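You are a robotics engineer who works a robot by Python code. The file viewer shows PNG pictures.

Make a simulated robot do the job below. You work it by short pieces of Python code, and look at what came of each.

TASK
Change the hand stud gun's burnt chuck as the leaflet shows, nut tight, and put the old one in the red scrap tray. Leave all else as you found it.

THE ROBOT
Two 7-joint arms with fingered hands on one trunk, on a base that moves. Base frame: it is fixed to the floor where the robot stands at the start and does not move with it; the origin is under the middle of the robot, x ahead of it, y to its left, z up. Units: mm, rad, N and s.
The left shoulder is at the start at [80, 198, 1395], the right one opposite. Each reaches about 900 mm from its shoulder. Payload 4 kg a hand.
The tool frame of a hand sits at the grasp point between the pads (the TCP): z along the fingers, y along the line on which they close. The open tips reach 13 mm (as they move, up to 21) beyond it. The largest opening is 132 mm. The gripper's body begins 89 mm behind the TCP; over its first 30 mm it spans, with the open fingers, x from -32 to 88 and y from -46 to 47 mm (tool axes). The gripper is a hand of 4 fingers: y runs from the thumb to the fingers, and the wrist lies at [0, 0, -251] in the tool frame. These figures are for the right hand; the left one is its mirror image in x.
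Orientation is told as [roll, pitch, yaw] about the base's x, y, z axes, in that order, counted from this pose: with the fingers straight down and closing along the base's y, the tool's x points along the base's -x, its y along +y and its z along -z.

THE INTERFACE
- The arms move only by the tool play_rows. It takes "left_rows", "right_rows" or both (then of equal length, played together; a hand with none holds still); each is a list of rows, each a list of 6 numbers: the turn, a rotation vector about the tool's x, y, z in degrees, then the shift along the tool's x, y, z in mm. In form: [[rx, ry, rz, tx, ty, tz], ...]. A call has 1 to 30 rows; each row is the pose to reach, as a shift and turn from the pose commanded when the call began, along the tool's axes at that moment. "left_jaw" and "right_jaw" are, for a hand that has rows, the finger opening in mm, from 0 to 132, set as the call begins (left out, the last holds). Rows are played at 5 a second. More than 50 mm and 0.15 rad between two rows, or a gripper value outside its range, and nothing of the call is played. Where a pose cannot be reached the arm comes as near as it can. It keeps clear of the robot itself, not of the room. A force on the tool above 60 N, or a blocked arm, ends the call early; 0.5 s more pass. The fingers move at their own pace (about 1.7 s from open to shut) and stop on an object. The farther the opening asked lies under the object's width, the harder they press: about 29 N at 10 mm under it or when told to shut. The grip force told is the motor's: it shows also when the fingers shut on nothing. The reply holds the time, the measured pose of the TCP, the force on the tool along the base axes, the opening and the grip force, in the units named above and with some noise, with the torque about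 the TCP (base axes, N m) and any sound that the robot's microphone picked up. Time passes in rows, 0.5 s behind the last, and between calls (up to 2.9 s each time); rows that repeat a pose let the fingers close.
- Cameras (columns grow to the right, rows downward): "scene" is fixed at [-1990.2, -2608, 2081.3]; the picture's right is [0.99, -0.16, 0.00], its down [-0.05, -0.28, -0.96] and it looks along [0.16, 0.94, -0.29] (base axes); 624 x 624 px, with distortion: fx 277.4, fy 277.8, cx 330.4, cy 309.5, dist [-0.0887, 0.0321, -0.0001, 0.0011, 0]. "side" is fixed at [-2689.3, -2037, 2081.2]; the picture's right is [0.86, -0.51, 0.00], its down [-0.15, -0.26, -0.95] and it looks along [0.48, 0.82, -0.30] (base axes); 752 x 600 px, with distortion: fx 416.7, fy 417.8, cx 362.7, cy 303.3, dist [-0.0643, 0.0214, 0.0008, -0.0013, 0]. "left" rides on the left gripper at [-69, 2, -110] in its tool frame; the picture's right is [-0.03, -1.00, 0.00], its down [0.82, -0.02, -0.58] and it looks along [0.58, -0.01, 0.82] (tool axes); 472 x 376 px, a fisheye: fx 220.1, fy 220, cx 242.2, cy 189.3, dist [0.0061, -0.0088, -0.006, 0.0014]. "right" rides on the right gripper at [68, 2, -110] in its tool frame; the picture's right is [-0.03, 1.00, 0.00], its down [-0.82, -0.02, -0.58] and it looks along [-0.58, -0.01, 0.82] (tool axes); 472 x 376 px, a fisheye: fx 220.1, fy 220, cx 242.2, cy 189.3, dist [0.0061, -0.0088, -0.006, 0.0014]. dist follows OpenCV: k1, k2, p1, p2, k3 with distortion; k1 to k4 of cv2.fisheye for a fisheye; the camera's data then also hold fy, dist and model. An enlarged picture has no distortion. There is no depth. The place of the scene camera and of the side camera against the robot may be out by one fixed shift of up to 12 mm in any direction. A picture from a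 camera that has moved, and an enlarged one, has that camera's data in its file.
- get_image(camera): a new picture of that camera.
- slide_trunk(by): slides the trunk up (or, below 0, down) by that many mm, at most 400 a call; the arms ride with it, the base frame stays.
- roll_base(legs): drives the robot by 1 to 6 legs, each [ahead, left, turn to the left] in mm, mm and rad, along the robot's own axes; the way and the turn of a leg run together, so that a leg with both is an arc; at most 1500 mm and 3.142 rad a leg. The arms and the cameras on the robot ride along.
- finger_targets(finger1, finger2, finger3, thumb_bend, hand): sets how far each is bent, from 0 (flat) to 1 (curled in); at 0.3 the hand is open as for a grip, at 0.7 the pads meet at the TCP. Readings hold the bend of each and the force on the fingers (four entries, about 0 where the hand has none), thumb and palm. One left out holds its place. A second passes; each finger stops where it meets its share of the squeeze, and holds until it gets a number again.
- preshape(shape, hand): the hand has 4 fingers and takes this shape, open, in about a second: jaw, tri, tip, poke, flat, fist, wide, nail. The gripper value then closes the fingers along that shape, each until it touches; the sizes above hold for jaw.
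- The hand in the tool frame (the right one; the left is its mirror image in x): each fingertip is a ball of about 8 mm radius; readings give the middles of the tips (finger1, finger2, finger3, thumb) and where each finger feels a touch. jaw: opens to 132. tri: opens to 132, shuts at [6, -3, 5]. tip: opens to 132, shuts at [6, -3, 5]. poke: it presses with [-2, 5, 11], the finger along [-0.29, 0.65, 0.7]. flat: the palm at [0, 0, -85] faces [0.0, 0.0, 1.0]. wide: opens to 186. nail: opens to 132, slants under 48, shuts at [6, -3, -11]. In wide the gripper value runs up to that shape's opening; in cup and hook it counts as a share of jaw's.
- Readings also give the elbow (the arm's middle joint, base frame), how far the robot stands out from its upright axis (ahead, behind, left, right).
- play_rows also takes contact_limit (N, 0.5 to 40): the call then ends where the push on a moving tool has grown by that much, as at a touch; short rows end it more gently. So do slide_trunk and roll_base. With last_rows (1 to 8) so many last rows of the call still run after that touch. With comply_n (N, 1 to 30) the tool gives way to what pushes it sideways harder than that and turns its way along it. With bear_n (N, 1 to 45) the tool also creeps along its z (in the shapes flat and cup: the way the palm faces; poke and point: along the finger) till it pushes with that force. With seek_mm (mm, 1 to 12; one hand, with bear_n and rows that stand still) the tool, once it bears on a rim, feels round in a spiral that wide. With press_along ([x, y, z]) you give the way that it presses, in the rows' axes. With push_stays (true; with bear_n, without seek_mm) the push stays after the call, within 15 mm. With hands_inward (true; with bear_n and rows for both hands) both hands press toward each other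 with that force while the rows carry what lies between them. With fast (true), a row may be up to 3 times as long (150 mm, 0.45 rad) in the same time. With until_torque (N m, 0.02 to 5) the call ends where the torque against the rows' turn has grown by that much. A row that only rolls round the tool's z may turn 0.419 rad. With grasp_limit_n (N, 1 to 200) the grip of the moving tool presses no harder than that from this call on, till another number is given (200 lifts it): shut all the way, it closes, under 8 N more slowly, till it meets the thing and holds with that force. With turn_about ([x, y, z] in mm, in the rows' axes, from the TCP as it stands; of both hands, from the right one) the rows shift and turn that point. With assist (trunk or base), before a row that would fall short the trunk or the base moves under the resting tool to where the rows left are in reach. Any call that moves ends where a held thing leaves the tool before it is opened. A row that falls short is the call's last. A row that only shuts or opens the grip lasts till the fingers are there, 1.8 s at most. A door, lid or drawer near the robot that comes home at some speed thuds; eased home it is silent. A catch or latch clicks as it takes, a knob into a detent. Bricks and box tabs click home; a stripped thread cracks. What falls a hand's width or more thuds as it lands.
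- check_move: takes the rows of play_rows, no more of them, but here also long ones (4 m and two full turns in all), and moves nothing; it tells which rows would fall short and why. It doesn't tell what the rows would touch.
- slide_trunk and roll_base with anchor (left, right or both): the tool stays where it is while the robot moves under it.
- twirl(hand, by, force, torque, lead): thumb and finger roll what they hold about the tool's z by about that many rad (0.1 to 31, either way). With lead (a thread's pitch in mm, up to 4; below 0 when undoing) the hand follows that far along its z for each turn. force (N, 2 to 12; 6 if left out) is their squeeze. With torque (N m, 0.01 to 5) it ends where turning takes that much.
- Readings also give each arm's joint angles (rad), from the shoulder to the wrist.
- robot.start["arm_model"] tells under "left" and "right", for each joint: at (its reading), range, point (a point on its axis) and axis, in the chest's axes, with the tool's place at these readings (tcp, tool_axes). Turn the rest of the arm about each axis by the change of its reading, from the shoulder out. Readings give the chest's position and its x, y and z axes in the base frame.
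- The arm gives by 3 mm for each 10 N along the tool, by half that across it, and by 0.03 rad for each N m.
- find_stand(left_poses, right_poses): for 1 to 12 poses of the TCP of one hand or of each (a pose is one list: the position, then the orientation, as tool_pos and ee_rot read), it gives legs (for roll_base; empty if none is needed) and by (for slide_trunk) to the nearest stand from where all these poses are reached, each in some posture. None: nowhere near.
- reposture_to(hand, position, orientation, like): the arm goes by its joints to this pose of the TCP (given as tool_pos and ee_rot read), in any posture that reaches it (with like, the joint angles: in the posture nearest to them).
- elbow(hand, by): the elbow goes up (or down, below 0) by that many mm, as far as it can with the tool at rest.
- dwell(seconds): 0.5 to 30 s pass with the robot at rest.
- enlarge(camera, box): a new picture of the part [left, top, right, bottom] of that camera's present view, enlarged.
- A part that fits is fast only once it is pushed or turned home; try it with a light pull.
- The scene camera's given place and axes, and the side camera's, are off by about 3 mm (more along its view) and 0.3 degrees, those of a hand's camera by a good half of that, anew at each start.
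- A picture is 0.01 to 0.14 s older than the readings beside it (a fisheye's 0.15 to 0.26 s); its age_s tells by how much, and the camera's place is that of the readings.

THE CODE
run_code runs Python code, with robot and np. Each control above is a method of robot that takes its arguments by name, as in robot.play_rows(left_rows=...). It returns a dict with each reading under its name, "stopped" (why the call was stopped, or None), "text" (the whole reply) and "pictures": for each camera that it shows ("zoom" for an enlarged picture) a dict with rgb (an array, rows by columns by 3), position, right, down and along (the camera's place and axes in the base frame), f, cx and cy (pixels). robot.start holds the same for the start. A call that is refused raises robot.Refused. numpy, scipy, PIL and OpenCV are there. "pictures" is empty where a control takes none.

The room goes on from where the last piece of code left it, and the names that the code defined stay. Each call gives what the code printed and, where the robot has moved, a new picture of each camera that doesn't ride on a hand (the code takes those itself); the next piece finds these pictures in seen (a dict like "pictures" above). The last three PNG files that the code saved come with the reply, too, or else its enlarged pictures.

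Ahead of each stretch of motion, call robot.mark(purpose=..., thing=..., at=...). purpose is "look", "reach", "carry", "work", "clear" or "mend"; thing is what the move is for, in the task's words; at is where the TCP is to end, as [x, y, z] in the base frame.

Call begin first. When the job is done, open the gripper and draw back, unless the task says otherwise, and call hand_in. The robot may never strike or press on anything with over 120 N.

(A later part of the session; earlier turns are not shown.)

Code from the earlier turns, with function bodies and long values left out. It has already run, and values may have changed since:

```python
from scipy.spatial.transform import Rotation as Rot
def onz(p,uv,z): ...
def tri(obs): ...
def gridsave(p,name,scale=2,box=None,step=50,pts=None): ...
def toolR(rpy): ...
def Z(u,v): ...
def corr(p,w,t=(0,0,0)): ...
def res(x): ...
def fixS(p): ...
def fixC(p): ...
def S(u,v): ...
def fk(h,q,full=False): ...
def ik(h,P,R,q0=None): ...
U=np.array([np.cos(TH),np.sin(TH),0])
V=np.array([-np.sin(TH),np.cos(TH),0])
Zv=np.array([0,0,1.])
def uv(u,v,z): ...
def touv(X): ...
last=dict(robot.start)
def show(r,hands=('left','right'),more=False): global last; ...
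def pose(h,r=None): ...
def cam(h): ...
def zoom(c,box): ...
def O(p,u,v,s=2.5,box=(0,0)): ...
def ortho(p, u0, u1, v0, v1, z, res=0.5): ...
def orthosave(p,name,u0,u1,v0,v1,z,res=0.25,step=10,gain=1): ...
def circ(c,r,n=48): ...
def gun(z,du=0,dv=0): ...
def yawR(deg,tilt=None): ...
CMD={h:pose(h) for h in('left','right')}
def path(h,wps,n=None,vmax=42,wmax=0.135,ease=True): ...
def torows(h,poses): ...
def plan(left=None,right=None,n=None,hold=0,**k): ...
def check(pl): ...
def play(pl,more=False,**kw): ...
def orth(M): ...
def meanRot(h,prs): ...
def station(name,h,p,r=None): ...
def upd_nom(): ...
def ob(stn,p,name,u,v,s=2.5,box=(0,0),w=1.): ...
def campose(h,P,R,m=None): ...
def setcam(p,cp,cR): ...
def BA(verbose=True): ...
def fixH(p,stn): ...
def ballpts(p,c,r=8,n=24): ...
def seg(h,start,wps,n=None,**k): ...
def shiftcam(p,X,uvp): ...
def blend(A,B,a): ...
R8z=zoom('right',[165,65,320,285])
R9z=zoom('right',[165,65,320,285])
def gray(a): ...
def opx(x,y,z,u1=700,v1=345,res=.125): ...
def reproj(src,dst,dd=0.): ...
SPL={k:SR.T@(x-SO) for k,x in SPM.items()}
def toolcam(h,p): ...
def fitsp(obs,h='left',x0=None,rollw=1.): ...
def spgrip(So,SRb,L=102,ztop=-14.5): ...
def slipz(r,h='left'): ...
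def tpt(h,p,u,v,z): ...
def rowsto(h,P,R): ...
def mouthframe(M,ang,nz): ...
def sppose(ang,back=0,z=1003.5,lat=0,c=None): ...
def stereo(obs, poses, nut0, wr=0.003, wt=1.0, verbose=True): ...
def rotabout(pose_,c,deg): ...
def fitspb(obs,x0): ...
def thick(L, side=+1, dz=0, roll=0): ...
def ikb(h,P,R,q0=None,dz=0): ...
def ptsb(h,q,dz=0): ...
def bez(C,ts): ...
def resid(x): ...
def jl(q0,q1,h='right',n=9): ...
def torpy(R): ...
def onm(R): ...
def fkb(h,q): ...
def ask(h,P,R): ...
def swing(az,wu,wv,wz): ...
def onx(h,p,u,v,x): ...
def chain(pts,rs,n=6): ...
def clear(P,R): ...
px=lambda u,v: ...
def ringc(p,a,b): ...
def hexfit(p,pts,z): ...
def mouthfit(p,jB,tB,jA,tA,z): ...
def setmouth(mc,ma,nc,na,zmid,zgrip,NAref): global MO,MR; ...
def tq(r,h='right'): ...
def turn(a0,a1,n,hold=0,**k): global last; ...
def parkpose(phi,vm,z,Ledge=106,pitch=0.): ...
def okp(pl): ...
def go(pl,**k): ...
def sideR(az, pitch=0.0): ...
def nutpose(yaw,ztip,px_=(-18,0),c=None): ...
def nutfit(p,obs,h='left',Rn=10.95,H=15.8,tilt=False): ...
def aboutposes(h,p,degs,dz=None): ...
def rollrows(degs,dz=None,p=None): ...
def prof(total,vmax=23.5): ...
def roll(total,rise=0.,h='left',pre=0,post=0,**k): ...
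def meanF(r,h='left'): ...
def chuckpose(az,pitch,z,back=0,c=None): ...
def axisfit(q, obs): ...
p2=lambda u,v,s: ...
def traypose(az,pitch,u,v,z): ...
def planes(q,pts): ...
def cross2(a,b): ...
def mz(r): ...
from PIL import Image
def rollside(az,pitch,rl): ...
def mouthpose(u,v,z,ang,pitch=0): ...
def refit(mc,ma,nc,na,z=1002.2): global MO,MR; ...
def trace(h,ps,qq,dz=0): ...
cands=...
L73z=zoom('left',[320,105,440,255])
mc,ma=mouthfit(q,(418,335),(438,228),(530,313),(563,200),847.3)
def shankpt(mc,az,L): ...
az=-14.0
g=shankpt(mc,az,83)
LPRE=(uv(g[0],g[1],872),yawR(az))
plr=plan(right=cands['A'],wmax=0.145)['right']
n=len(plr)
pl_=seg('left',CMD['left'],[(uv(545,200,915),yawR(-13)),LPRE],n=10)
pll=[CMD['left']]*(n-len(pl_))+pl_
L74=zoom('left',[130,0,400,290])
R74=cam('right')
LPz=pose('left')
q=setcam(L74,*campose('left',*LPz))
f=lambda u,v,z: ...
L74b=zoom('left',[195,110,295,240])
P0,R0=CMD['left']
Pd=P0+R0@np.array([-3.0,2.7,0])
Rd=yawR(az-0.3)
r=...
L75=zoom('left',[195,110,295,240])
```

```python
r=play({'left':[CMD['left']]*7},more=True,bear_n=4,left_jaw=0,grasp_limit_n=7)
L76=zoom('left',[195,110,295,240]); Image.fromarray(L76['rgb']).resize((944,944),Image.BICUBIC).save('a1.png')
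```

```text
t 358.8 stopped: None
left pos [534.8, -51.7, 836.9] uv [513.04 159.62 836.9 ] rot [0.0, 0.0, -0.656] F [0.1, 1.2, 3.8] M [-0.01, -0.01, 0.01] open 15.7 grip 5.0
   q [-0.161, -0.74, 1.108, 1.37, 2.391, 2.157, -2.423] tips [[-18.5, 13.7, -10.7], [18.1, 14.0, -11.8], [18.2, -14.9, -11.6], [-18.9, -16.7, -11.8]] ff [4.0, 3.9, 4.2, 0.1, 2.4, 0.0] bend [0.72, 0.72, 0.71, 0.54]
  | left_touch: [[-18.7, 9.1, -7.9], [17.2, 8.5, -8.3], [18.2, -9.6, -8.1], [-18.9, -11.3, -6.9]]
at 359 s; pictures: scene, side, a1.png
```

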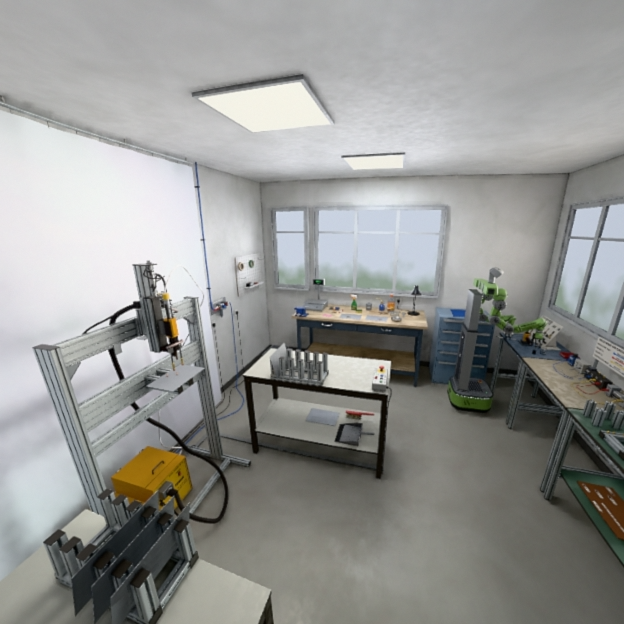

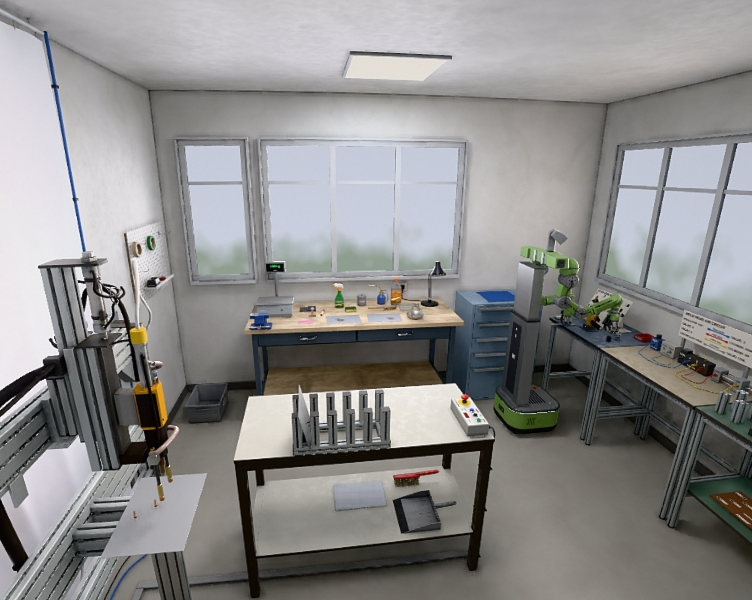

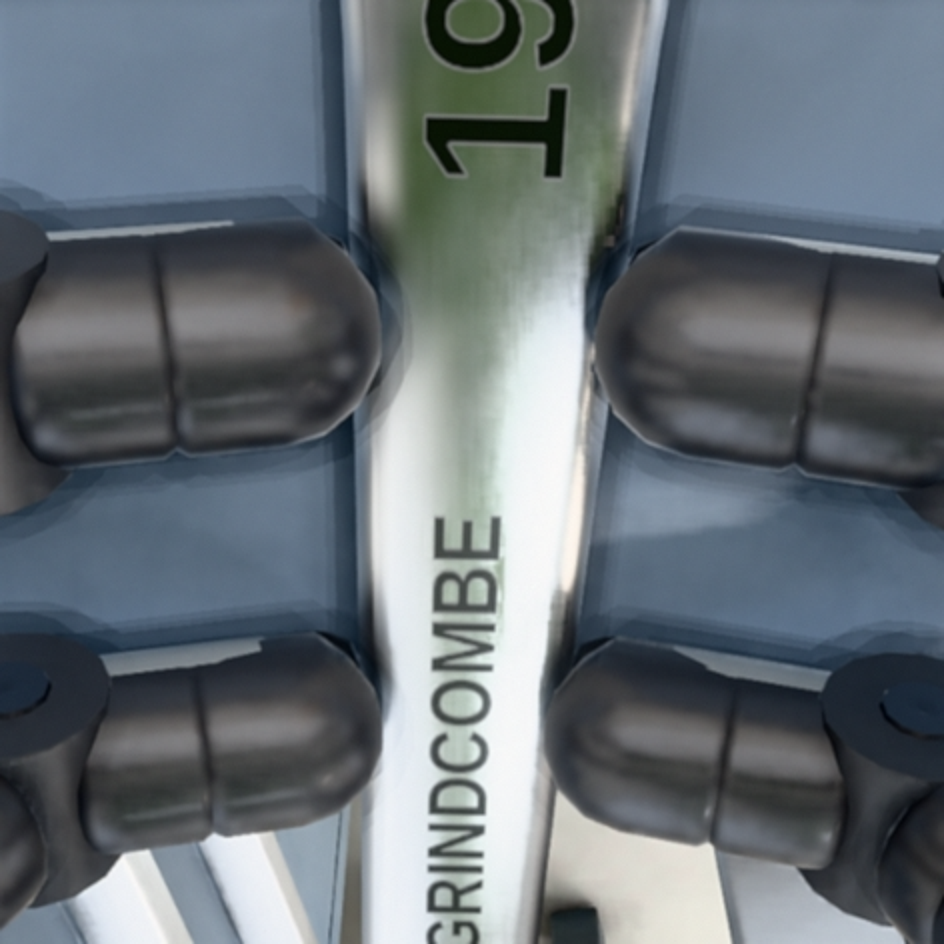

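```python
P0,R0=CMD['left']; R0=yawR(np.degrees(Rot.from_matrix(R0@yawR(0).T).as_rotvec()[2])); LG=(P0,R0)
SPT=(uv(675.7,240.1,838),yawR(91.6))
robot.mark(purpose='carry',thing='spanner back to its place',at=[float(x) for x in SPT[0]])
r=go({'left':[(P0+Zv*z,R0) for z in (3,9,14)]},more=True)
L77=zoom('left',[130,0,400,290]); Image.fromarray(L77['rgb']).resize((1180,1180),Image.BICUBIC).save('a1.png')
R77=zoom('right',[0,150,90,290]); Image.fromarray(R77['rgb']).resize((944,944),Image.BICUBIC).save('a2.png')
```

```text
3 rows: every row is in reach
t 359.9 stopped: None
left pos [534.6, -50.5, 848.4] uv [512.39 160.65 848.4 ] rot [0.0, 0.0, -0.656] F [-0.6, -0.5, -2.7] M [-0.03, -0.01, 0.03] open 14.6 grip 6.4
   q [-0.159, -0.763, 1.145, 1.381, 2.365, 2.199, -2.45] tips [[-18.5, 13.7, -10.7], [18.3, 14.2, -10.5], [18.2, -14.9, -11.6], [-18.8, -17.2, -11.0]] ff [4.1, 4.1, 4.9, 0.0, 3.5, 0.1] bend [0.72, 0.72, 0.71, 0.54]
  | left_touch: [[-21.0, 9.2, -3.6], [20.7, 8.8, -4.3], [16.0, -10.5, -3.8], [-22.5, -10.7, -4.4]]
   err [-0.65  1.03 -2.5 ] [ 0.  0. -0.]
at 360 s; pictures: scene, side, a1.png, a2.png
```

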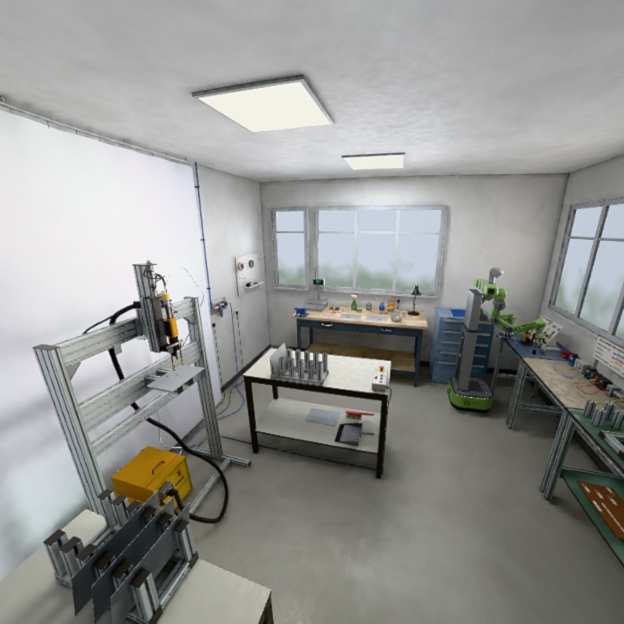

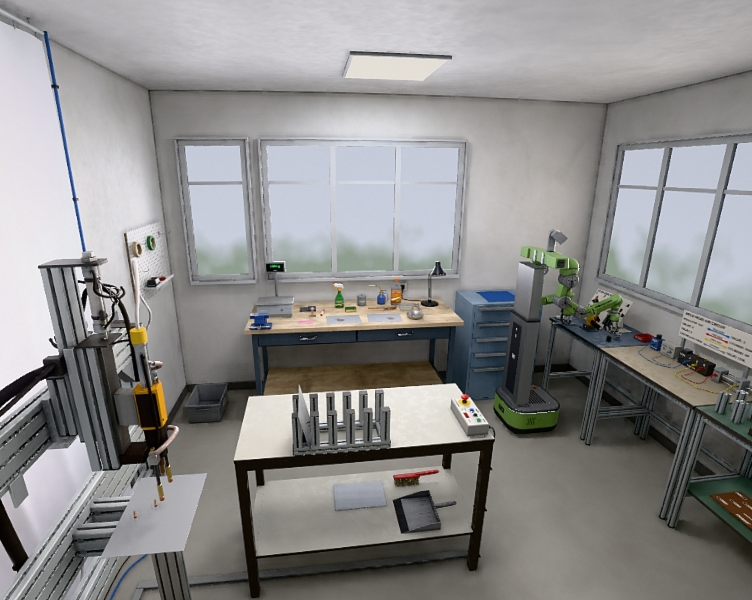

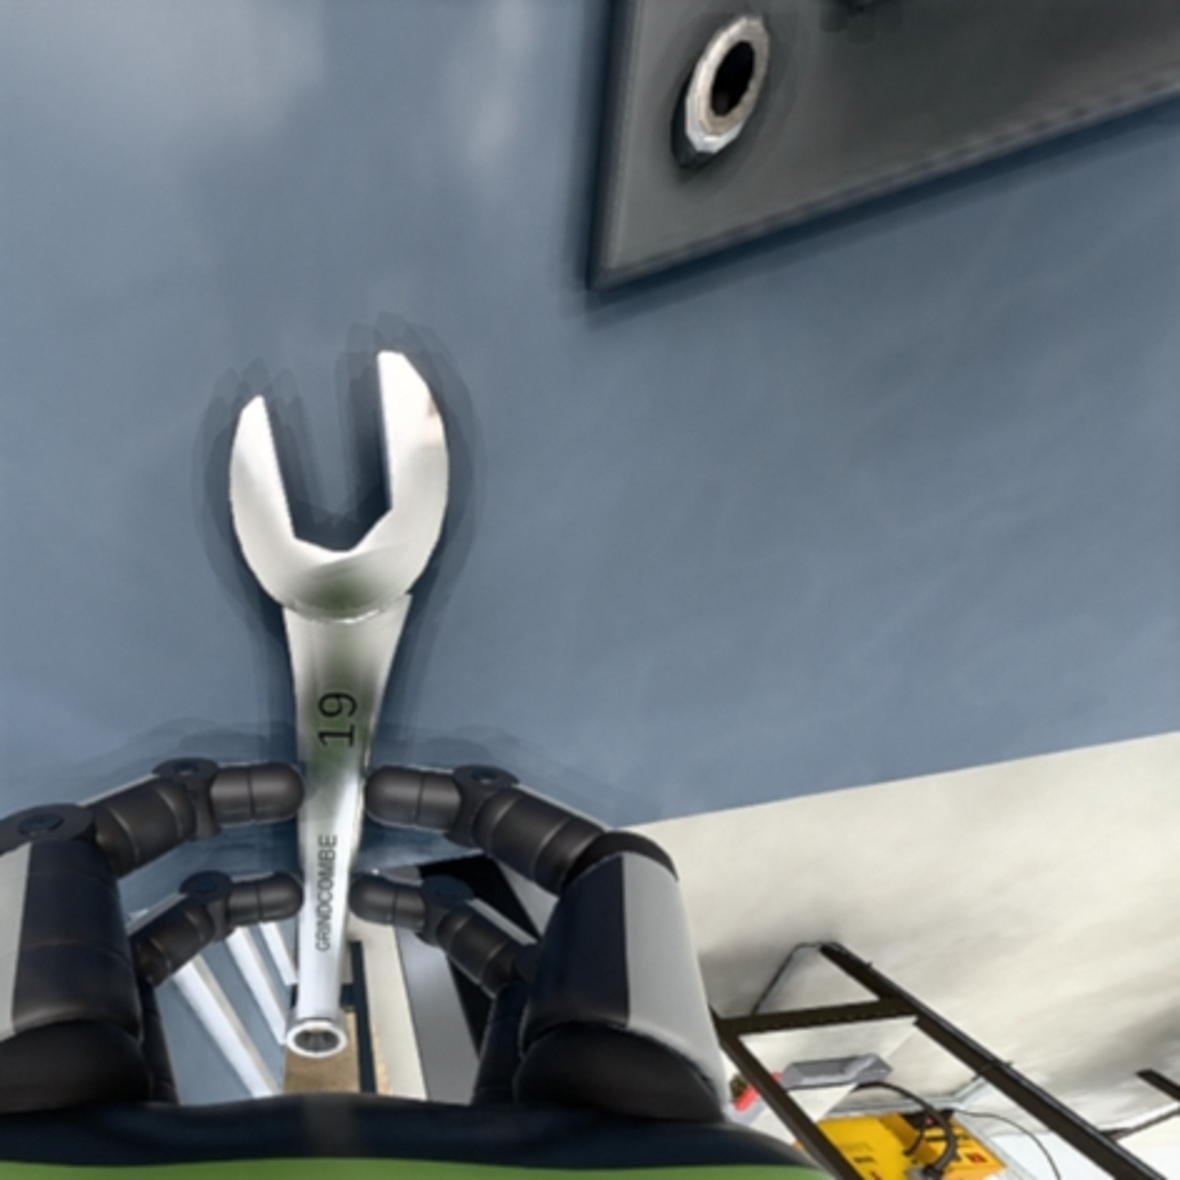

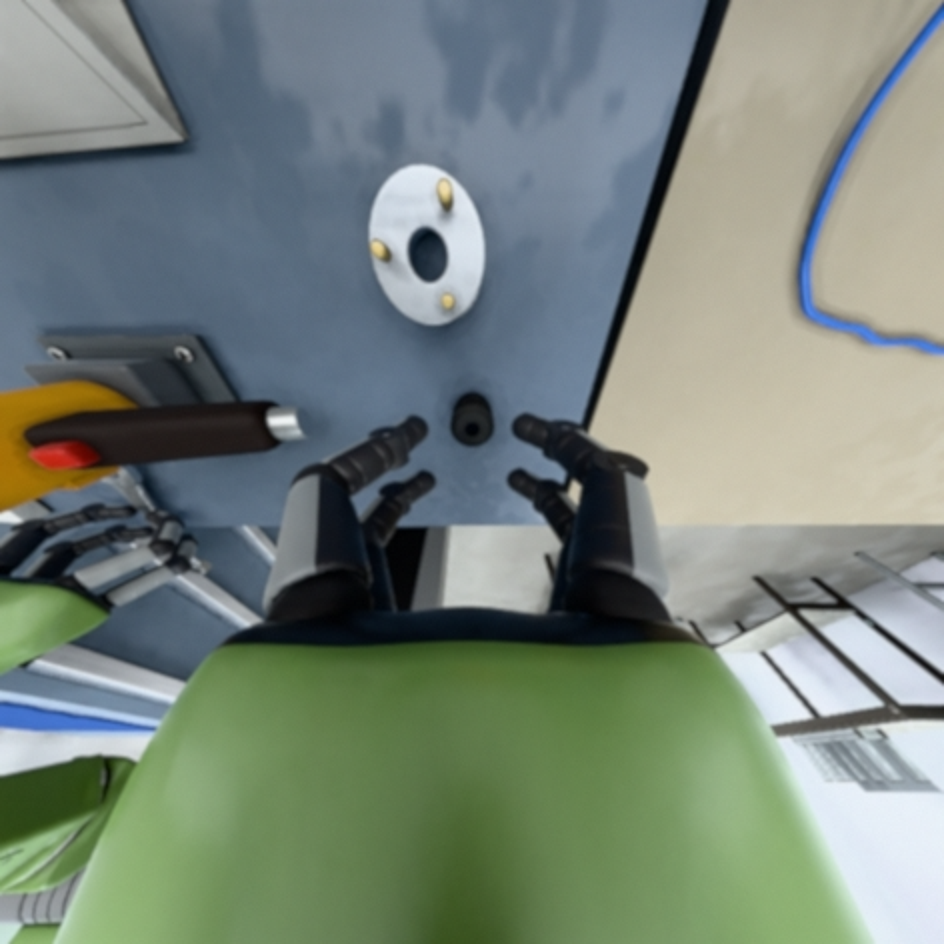

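```python
obs=[(L77,'jawB',296,538),(L77,'jawA',391,510),(L77,'tipB',262,397),(L77,'tipA',380,353),(L77,'ring',317,1037),(L77,'G',323,946),(L77,'nine',337,706)]
O,Rs=fitsp(obs,x0=np.array([-80,3,-8,0,0,0.]),rollw=30.)
P,R=pose('left')
for k in('tipA','ring'): print(k,touv(P+R@(O+Rs@SPL[k])))
```

```text
origin [-78.84   0.5  -11.57] rot deg [-0.11 -2.83  1.2 ] res [-1.24  2.55  0.61  1.45  0.06 -0.07  0.38 -0.99 -0.03  0.03 -0.14  0.81  0.19 -3.9  -0.06]
  shank top at x=-18: [-18.03  -1.83  -8.2 ]
  shank top at x=18: [17.92 -1.07 -6.43]
tipA [603.   130.67 860.72]
ring [408.82 188.73 855.11]
at 360 s; pictures: none, as the robot has not moved
```

```python
Pc=CMD['left'][0]; zc=Pc[2]+9
# hand yaw so that the spanner (turned by -1.2 deg in the hand, seen from above) ends at 91.6
ys=np.degrees(np.arctan2((R@Rs)[:,0]@V,(R@Rs)[:,0]@U)); yh=np.degrees(Rot.from_matrix(R@yawR(0).T).as_rotvec()[2]); print(ys,yh)
Rt=yawR(91.6-(ys-yh)); Pt=uv(669.9,320,0)-Rt@O; Pt[2]=Pc[2]-1; print(touv(Pt))
wps=[(uv(528,161,zc),yawR(-12)),(uv(600,182,zc),yawR(22)),(uv(658,222,zc),yawR(66)),(Pt+Zv*4,Rt)]
pl=plan(left=wps,n=18)
for P_,R_ in pl['left'][::2]: print(touv(P_).round(),'tip',touv(P_+R_@(O+Rs@SPL['tipA'])).round(),'ring',touv(P_+R_@(O+Rs@SPL['ring'])).round())
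r=go(pl,more=True)
L78=zoom('left',[130,0,400,290]); Image.fromarray(L78['rgb']).resize((944,944),Image.BICUBIC).save('a1.png')
if r is not None and not r['stopped']:
    P0,R0=CMD['left']
    r=go({'left':[(P0-Zv*z,R0) for z in (4,8,11,13.5,15.5,17,18.5)]},more=True,contact_limit=3.5)
    L79=zoom('left',[130,0,400,290]); Image.fromarray(L79['rgb']).resize((944,944),Image.BICUBIC).save('a2.png')
```

```text
-15.982373586936564 -14.782311114375236
[674.25 241.27 849.9 ]
[521. 160. 856.] tip [612. 132. 868.] ring [416. 186. 863.]
[556. 166. 860.] tip [651. 157. 872.] ring [449. 171. 867.]
[583. 175. 860.] tip [677. 188. 872.] ring [478. 154. 867.]
[605. 184. 860.] tip [694. 220. 872.] ring [508. 139. 867.]
[626. 197. 860.] tip [704. 252. 872.] ring [542. 130. 867.]
[644. 210. 860.] tip [707. 281. 872.] ring [578. 125. 867.]
[658. 222. 860.] tip [702. 306. 872.] ring [613. 124. 867.]
[668. 232. 858.] tip [691. 325. 870.] ring [647. 127. 865.]
[674. 240. 854.] tip [678. 336. 867.] ring [675. 133. 861.]
18 rows: every row is in reach
t 364.0 stopped: None
left pos [716.0, -36.9, 851.8] uv [674.34 243.49 851.8 ] rot [-0.002, 0.001, 1.228] F [-0.2, -0.9, -1.2] M [0.02, 0.02, 0.02] open 14.6 grip 7.1
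   q [0.08, 0.003, 0.724, 1.068, 2.335, 2.248, -0.836] tips [[-18.5, 13.7, -10.7], [18.3, 14.2, -10.5], [18.2, -14.9, -11.6], [-18.8, -17.2, -11.0]] ff [4.2, 4.5, 5.2, 0.1, 3.4, 0.1] bend [0.72, 0.72, 0.71, 0.54]
  | left_touch: [[-22.1, 9.1, -3.2], [20.9, 8.8, -4.0], [16.4, -9.7, -3.8], [-23.0, -10.9, -4.2]]
   err [ 0.09  2.21 -2.1 ] [-0.09 -0.09  0.36]
7 rows: every row is in reach
t 365.5 stopped: stopped in row 5 (left hand): the force on the tool changed by as much as was asked; the commanded pose now lies on the row's line, as far along as the tool got
left pos [717.0, -37.1, 840.6] uv [675.34 243.69 840.6 ] rot [-0.002, 0.002, 1.222] F [0.5, -0.2, -0.5] M [-0.08, -0.01, -0.01] open 14.8 grip 6.9
   q [0.08, 0.017, 0.689, 1.063, 2.365, 2.203, -0.812] tips [[-18.5, 13.7, -10.7], [18.3, 14.2, -10.5], [18.2, -14.9, -11.6], [-18.8, -17.2, -11.0]] ff [3.9, 5.2, 6.5, 0.0, 2.9, 0.1] bend [0.72, 0.72, 0.71, 0.54]
  | left_touch: [[-20.4, 8.1, -3.3], [21.9, 9.6, -3.8], [16.1, -11.0, -4.1], [-23.2, -12.2, -4.1]]
at 366 s; pictures: scene, side, a1.png, a2.png
```

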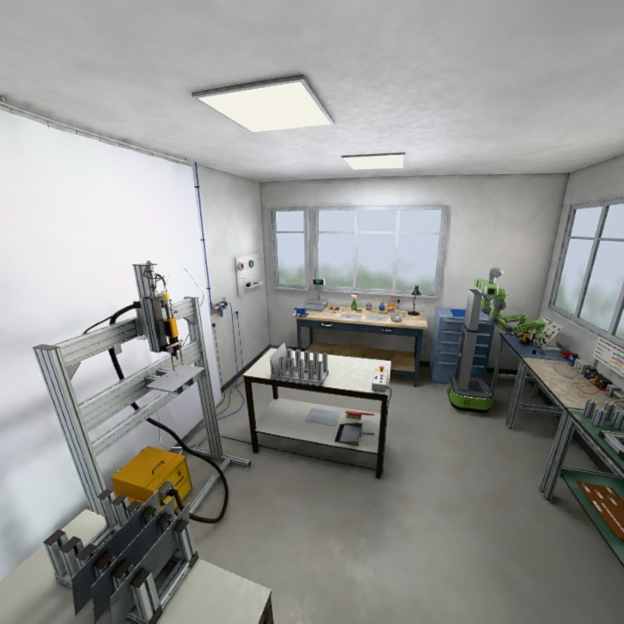

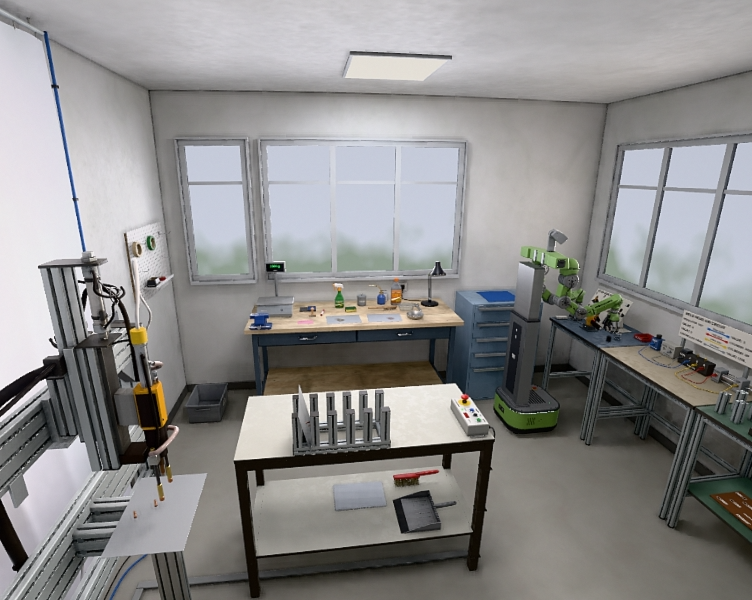

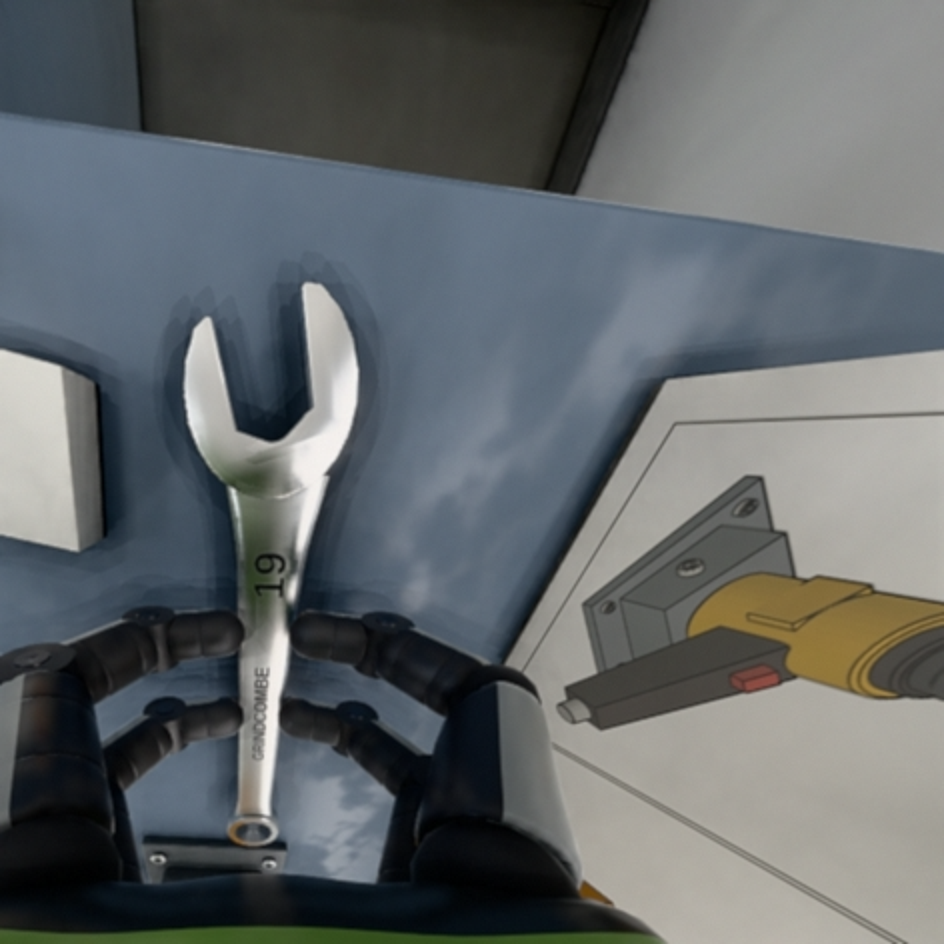

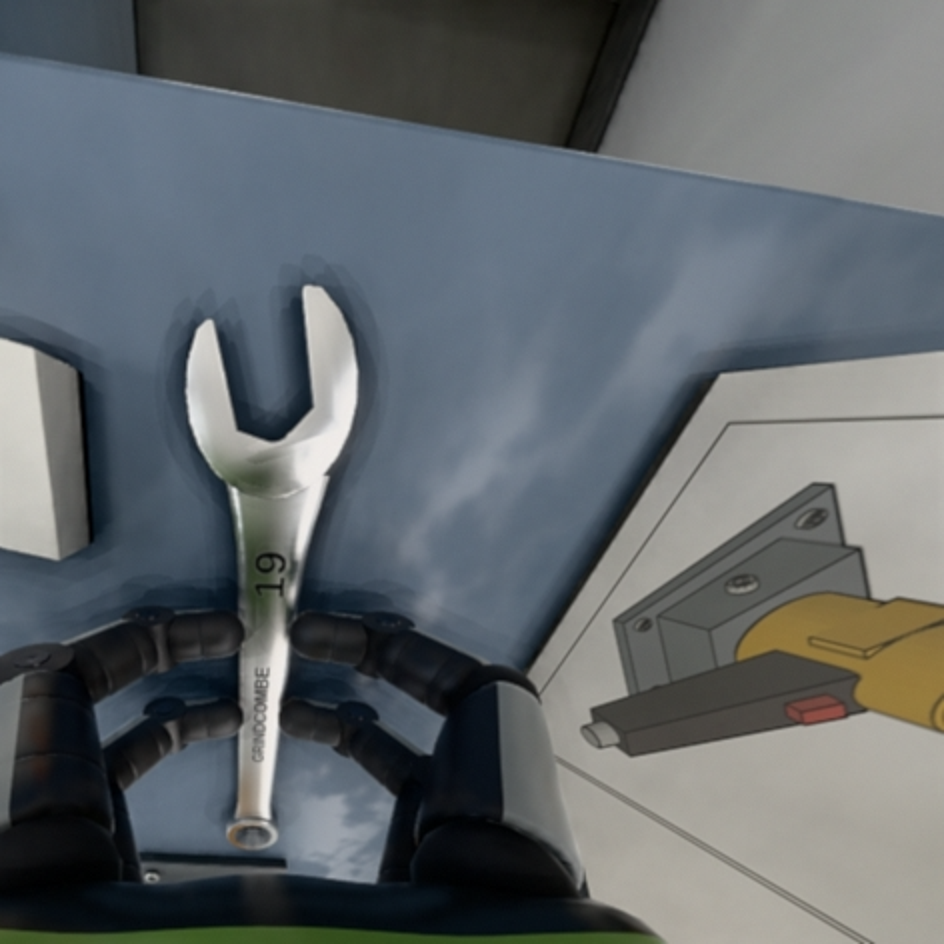

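```python
R80=zoom('right',[200,100,285,185]); Image.fromarray(R80['rgb']).resize((1180,1180),Image.BICUBIC).save('a1.png')
Image.fromarray(np.hstack([R8z['rgb'],R9z['rgb']])).save('a2.png')
RP80=pose('right')
```

```text
at 366 s; pictures: a1.png, a2.png
```

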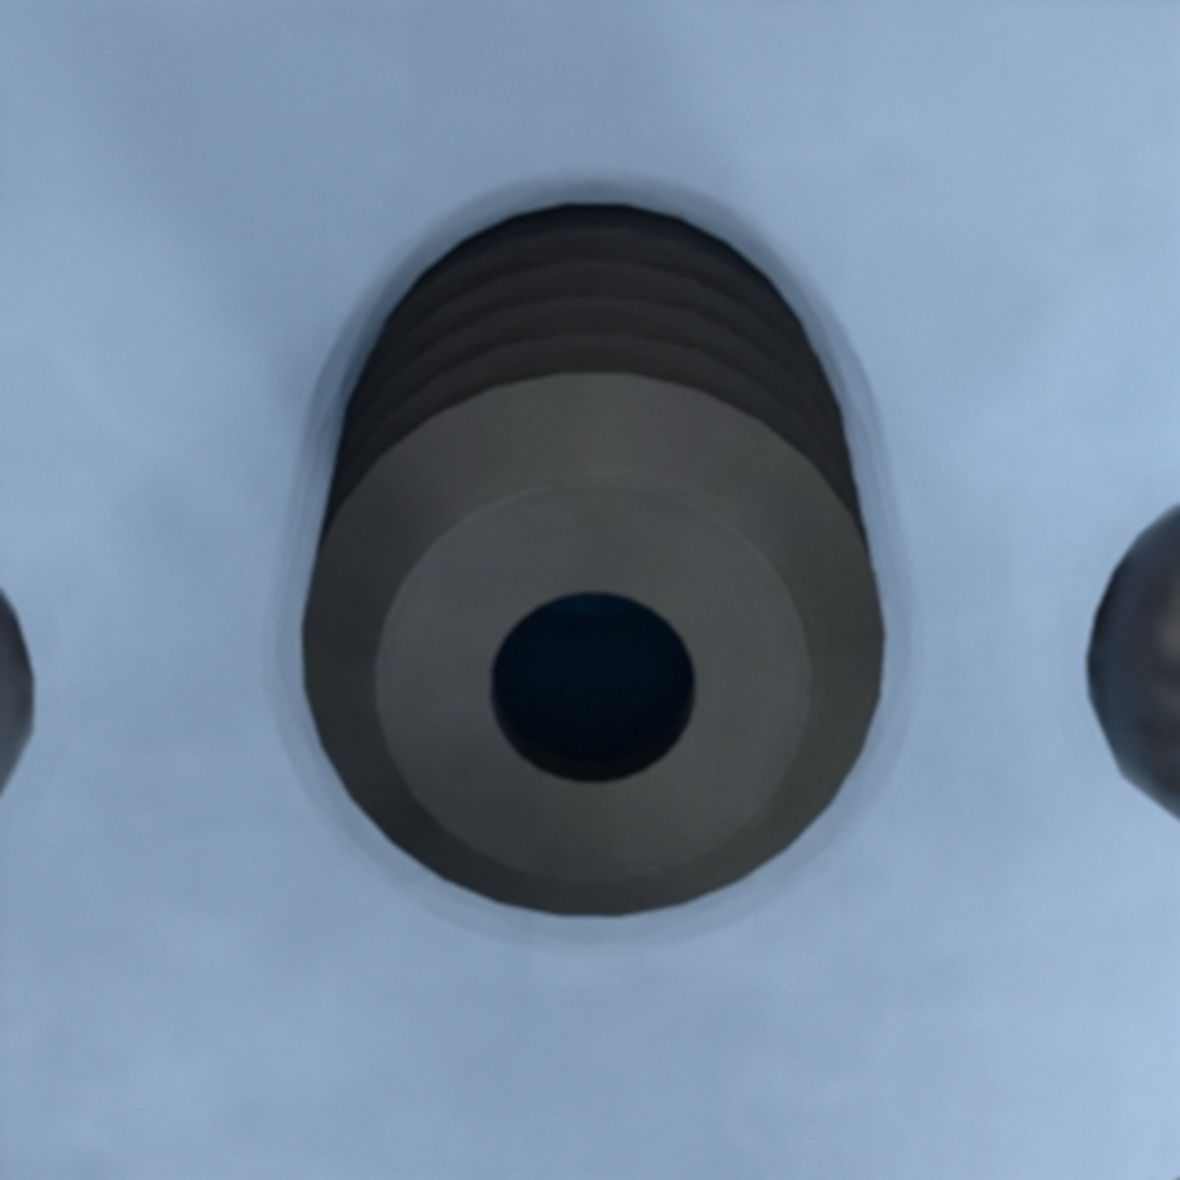

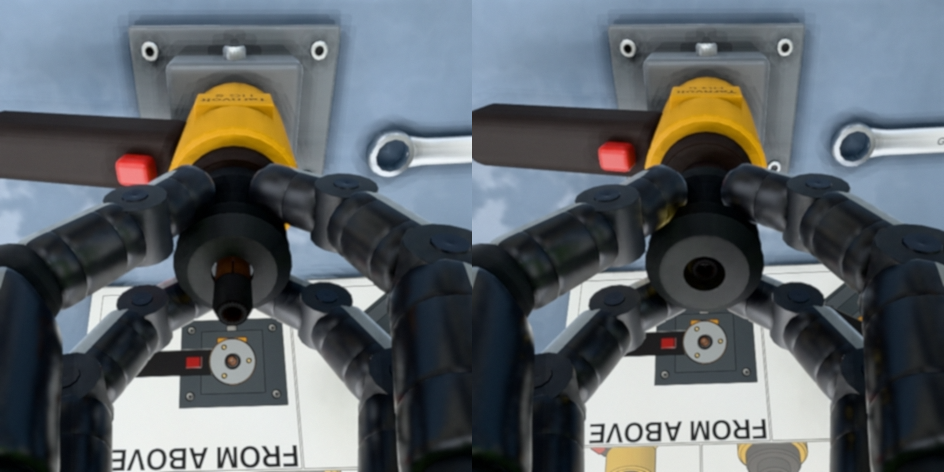

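```python
def circfit(q,pts,z):
    X=np.array([touv(onz(q,px(*a),z))[:2] for a in pts]); A=np.c_[2*X,np.ones(len(X))]; s=np.linalg.lstsq(A,(X**2).sum(1),rcond=None)[0]; c=s[:2]; r=np.sqrt(s[2]+c@c); return c,r,np.linalg.norm(X-c,axis=1)-r
q=setcam(R80,*campose('right',*RP80))
c1=circfit(q,[(491,686),(696,686),(594,591),(594,783)],881); print(c1)
c2=circfit(q,[(375,690),(811,680),(594,483),(590,884)],881); print(c2)
for z in (874,876,878): print(z,circfit(q,[(302,640),(885,636),(595,372),(590,916)],z))
print('bottom far',touv(onz(q,px(595,203),841.5)),touv(onz(q,px(595,203),844)))
print('hand',touv(RP80[0]),touv(CMD['right'][0]))
qt=toolcam('right',R8z); print('R8z hole in tool',onz(qt,(232,268),-12.2)); qt=toolcam('right',R9z); print('R9z hole',onz(qt,(704-472,271),-12.2))
```

```text
(array([ 639.53, -232.94]), np.float64(6.1863307004842865), array([-0.04, -0.04,  0.04,  0.03]))
(array([ 639.32, -232.9 ]), np.float64(13.039648766128062), array([ 0.04,  0.04, -0.05, -0.04]))
874 (array([ 638.26, -232.91]), np.float64(18.12532734877342), array([ 0.,  0., -0., -0.]))
876 (array([ 639.15, -232.92]), np.float64(17.90513752163096), array([ 0.,  0., -0., -0.]))
878 (array([ 640.05, -232.94]), np.float64(17.684947694523125), array([ 0.,  0., -0., -0.]))
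bottom far [ 656.97 -233.3   841.5 ] [ 657.67 -233.31  844.  ]
hand [ 642.46 -232.58  928.4 ] [ 641.6 -232.   930.8]
R8z hole in tool [  0.98  -0.77 -12.2 ]
R9z hole [ -0.09  -0.79 -12.2 ]
at 366 s; pictures: none, as the robot has not moved
```

```python
PB=(uv(639.4,-232.8,870.6),yawR(180))
plr=plan(right=[(PB[0]+Zv*30,PB[1]),PB],n=6)['right']
P0,R0=CMD['left']; pll=[(P0-Zv*1.5,R0)]*6
robot.mark(purpose='reach',thing='bellows (the left hand lets the spanner go)',at=[float(x) for x in PB[0]])
r=go({'left':pll,'right':plr},left_jaw=34)
R81=zoom('right',[165,65,320,285]); Image.fromarray(R81['rgb']).resize((944,944),Image.BICUBIC).save('a1.png')
L81=zoom('left',[130,0,400,290]); Image.fromarray(L81['rgb']).resize((944,944),Image.BICUBIC).save('a2.png')
```

```text
6 rows: every row is in reach
t 367.1 stopped: None
left pos [715.4, -36.0, 838.2] uv [673.44 244.09 838.2 ] rot [-0.001, 0.0, 1.224] F [-0.1, -0.8, 0.4] M [-0.01, -0.01, -0.01] open 32.5 grip 0.1
right pos [499.5, -463.5, 870.1] uv [ 640.1  -233.68  870.1 ] rot [-0.004, -0.004, 2.747] F [0.2, -0.3, -0.7] M [0.02, -0.02, 0.01] open 45.9 grip 0.1
   err [-1.9   0.39 -0.9 ] [0.13 0.01 0.11]
   err [ 0.7  -0.88 -0.5 ] [0.3  0.12 0.19]
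at 367 s; pictures: scene, side, a1.png, a2.png
```

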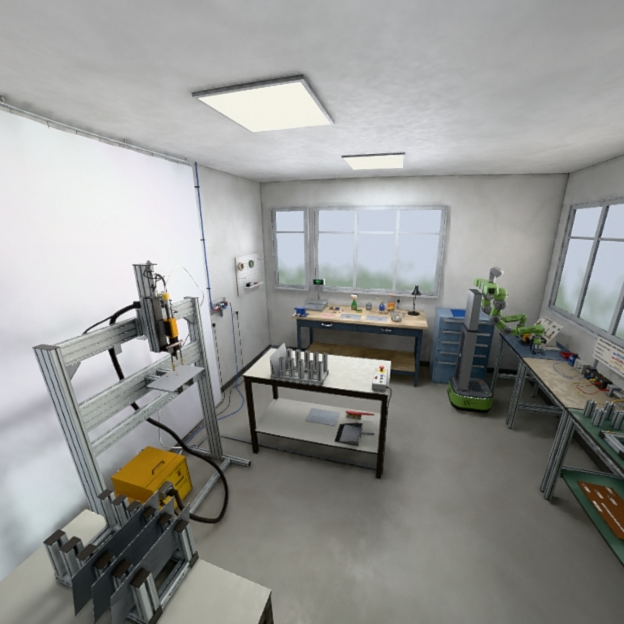

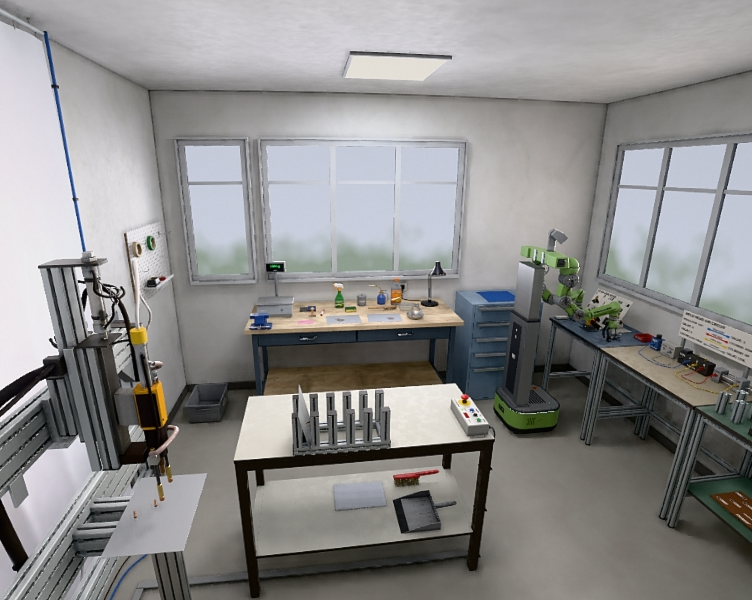

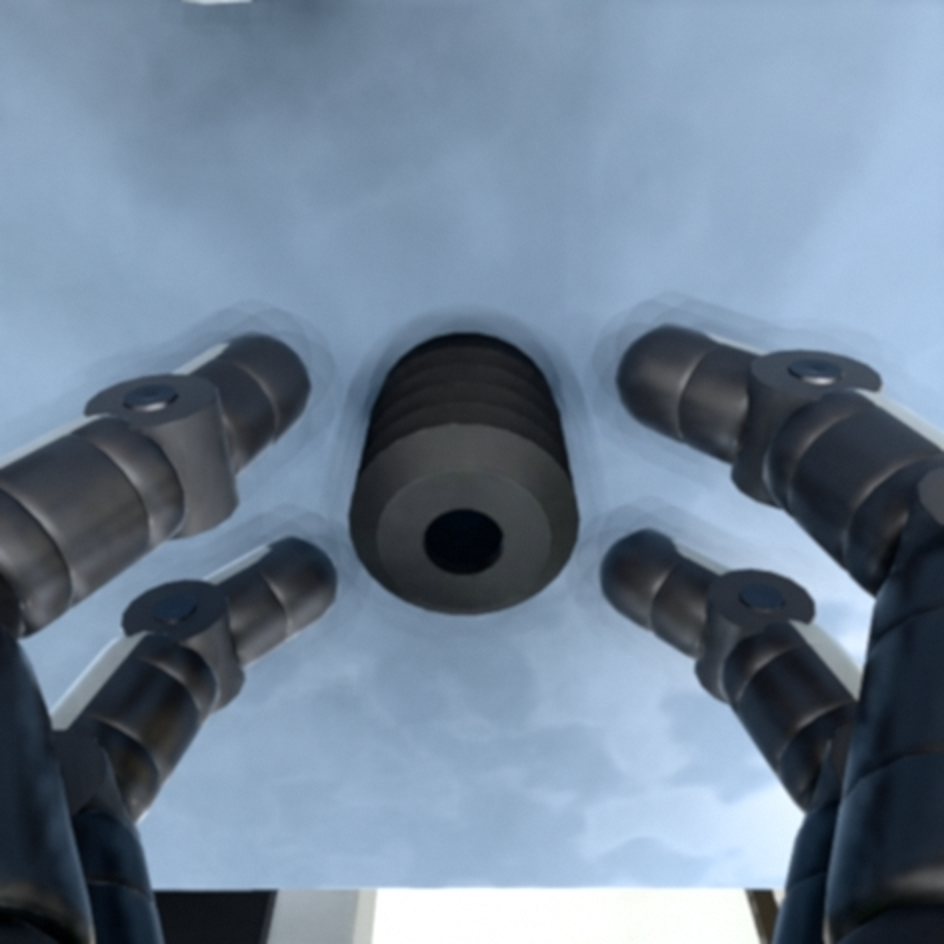

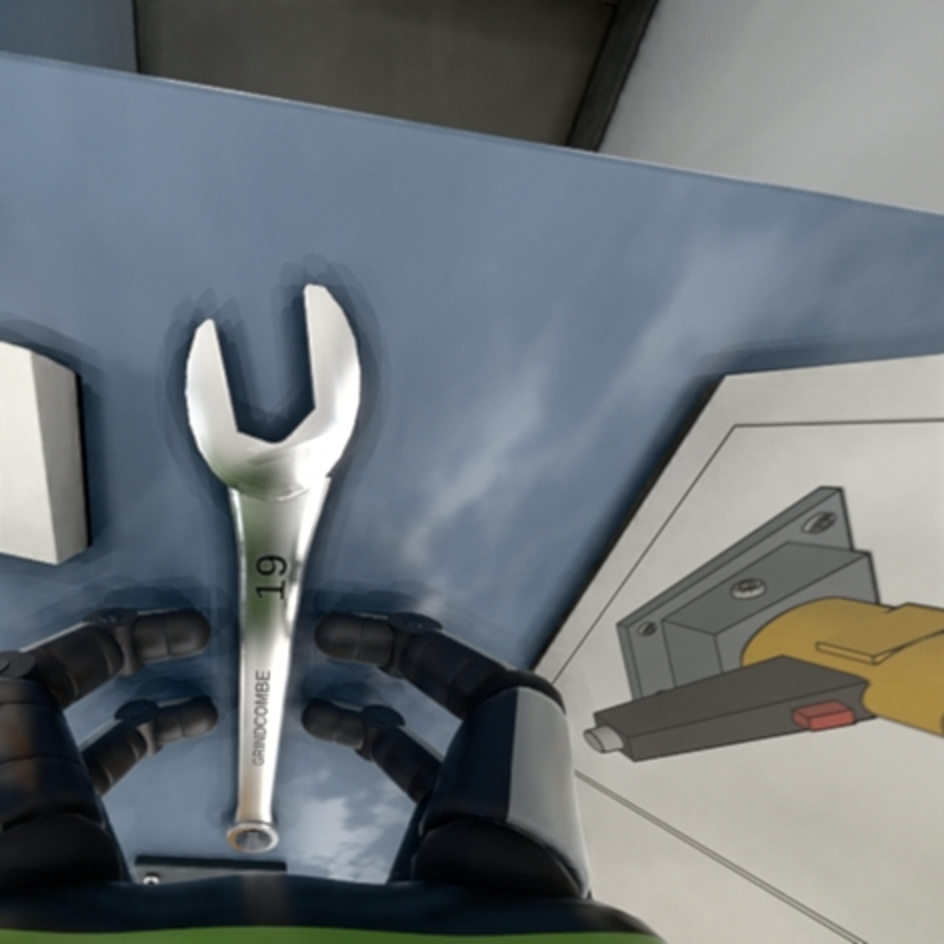

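```python
r=play({'right':[CMD['right']]*6},more=True,right_jaw=6,grasp_limit_n=14)
R82=zoom('right',[165,65,320,285]); Image.fromarray(R82['rgb']).resize((944,944),Image.BICUBIC).save('a1.png')
ff=np.array(r['right_finger forces']); BG=pose('right')
if min(ff[0],ff[1],ff[2],ff[4])>2:
    robot.mark(purpose='carry',thing='bellows',at=[float(x) for x in gun(1072)])
    r=robot.slide_trunk(by=70); show(r,more=True)
    for h in('left','right'): CMD[h]=(CMD[h][0]+Zv*70,CMD[h][1]); print(h,touv(pose(h)[0]-CMD[h][0]))
    CP=np.array(last['chest position']); CR=np.array(last['chest axes']).T; print(CP)
    R83=zoom('right',[165,65,320,285]); Image.fromarray(R83['rgb']).resize((944,944),Image.BICUBIC).save('a2.png')
    L83=cam('left'); Image.fromarray(L83['rgb']).resize((944,752),Image.LANCZOS).save('a3.png')
```

```text
t 369.3 stopped: None
right pos [499.1, -462.5, 869.1] uv [ 639.34 -232.91  869.1 ] rot [-0.004, -0.004, 2.747] F [0.7, 0.0, -0.6] M [-0.02, 0.02, 0.01] open 11.3 grip 14.1
   q [0.112, -0.14, 0.808, 1.194, 2.246, 2.381, -2.576] tips [[17.8, 11.1, 4.3], [-17.5, 10.3, 4.3], [-17.6, -11.2, 3.6], [20.3, -9.9, 3.6]] ff [12.7, 13.4, 11.1, 0.0, 11.9, 0.0] bend [0.69, 0.69, 0.69, 0.67]
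  | right_touch: [[14.7, 9.2, 7.4], [-13.6, 8.8, 5.0], [-14.8, -8.9, 7.6], [14.9, -6.8, 3.7]]
   err [-0.06 -0.11 -1.5 ] [0.3  0.12 0.19]
t 370.7 stopped: None
left pos [716.3, -36.4, 908.4] uv [674.42 244.07 908.4 ] rot [-0.001, 0.0, 1.224] F [-0.2, 0.0, -0.1] M [-0.03, -0.03, 0.0] open 32.5 grip 0.1
   q [0.082, 0.017, 0.686, 1.066, 2.365, 2.201, -0.812] tips [[-18.3, 24.7, -11.7], [18.8, 23.5, -10.1], [17.8, -24.2, -10.9], [-18.8, -24.7, -10.5]] ff [0.0, 0.1, 0.1, 0.1, 0.1, 0.0] bend [0.64, 0.65, 0.65, 0.48]
right pos [498.7, -462.4, 939.3] uv [ 638.94 -232.97  939.3 ] rot [-0.004, -0.004, 2.747] F [0.0, 1.2, 0.0] M [-0.05, -0.01, 0.03] open 10.6 grip 14.0
   q [0.112, -0.154, 0.846, 1.175, 2.241, 2.389, -2.583] tips [[17.8, 11.1, 4.3], [-17.5, 10.3, 4.3], [-17.6, -11.2, 3.6], [20.3, -9.9, 3.6]] ff [13.6, 14.7, 12.8, 0.1, 14.6, 0.1] bend [0.69, 0.69, 0.69, 0.67]
  | right_touch: [[13.2, 8.6, 7.4], [-13.7, 7.9, 4.9], [-13.8, -9.6, 7.4], [14.4, -6.9, 4.1]]
left [-0.92  0.37 -0.7 ]
right [-0.46 -0.17 -1.3 ]
[ 143.4  -50.5 1409.7]
at 371 s; pictures: scene, side, a1.png, a2.png, a3.png
```

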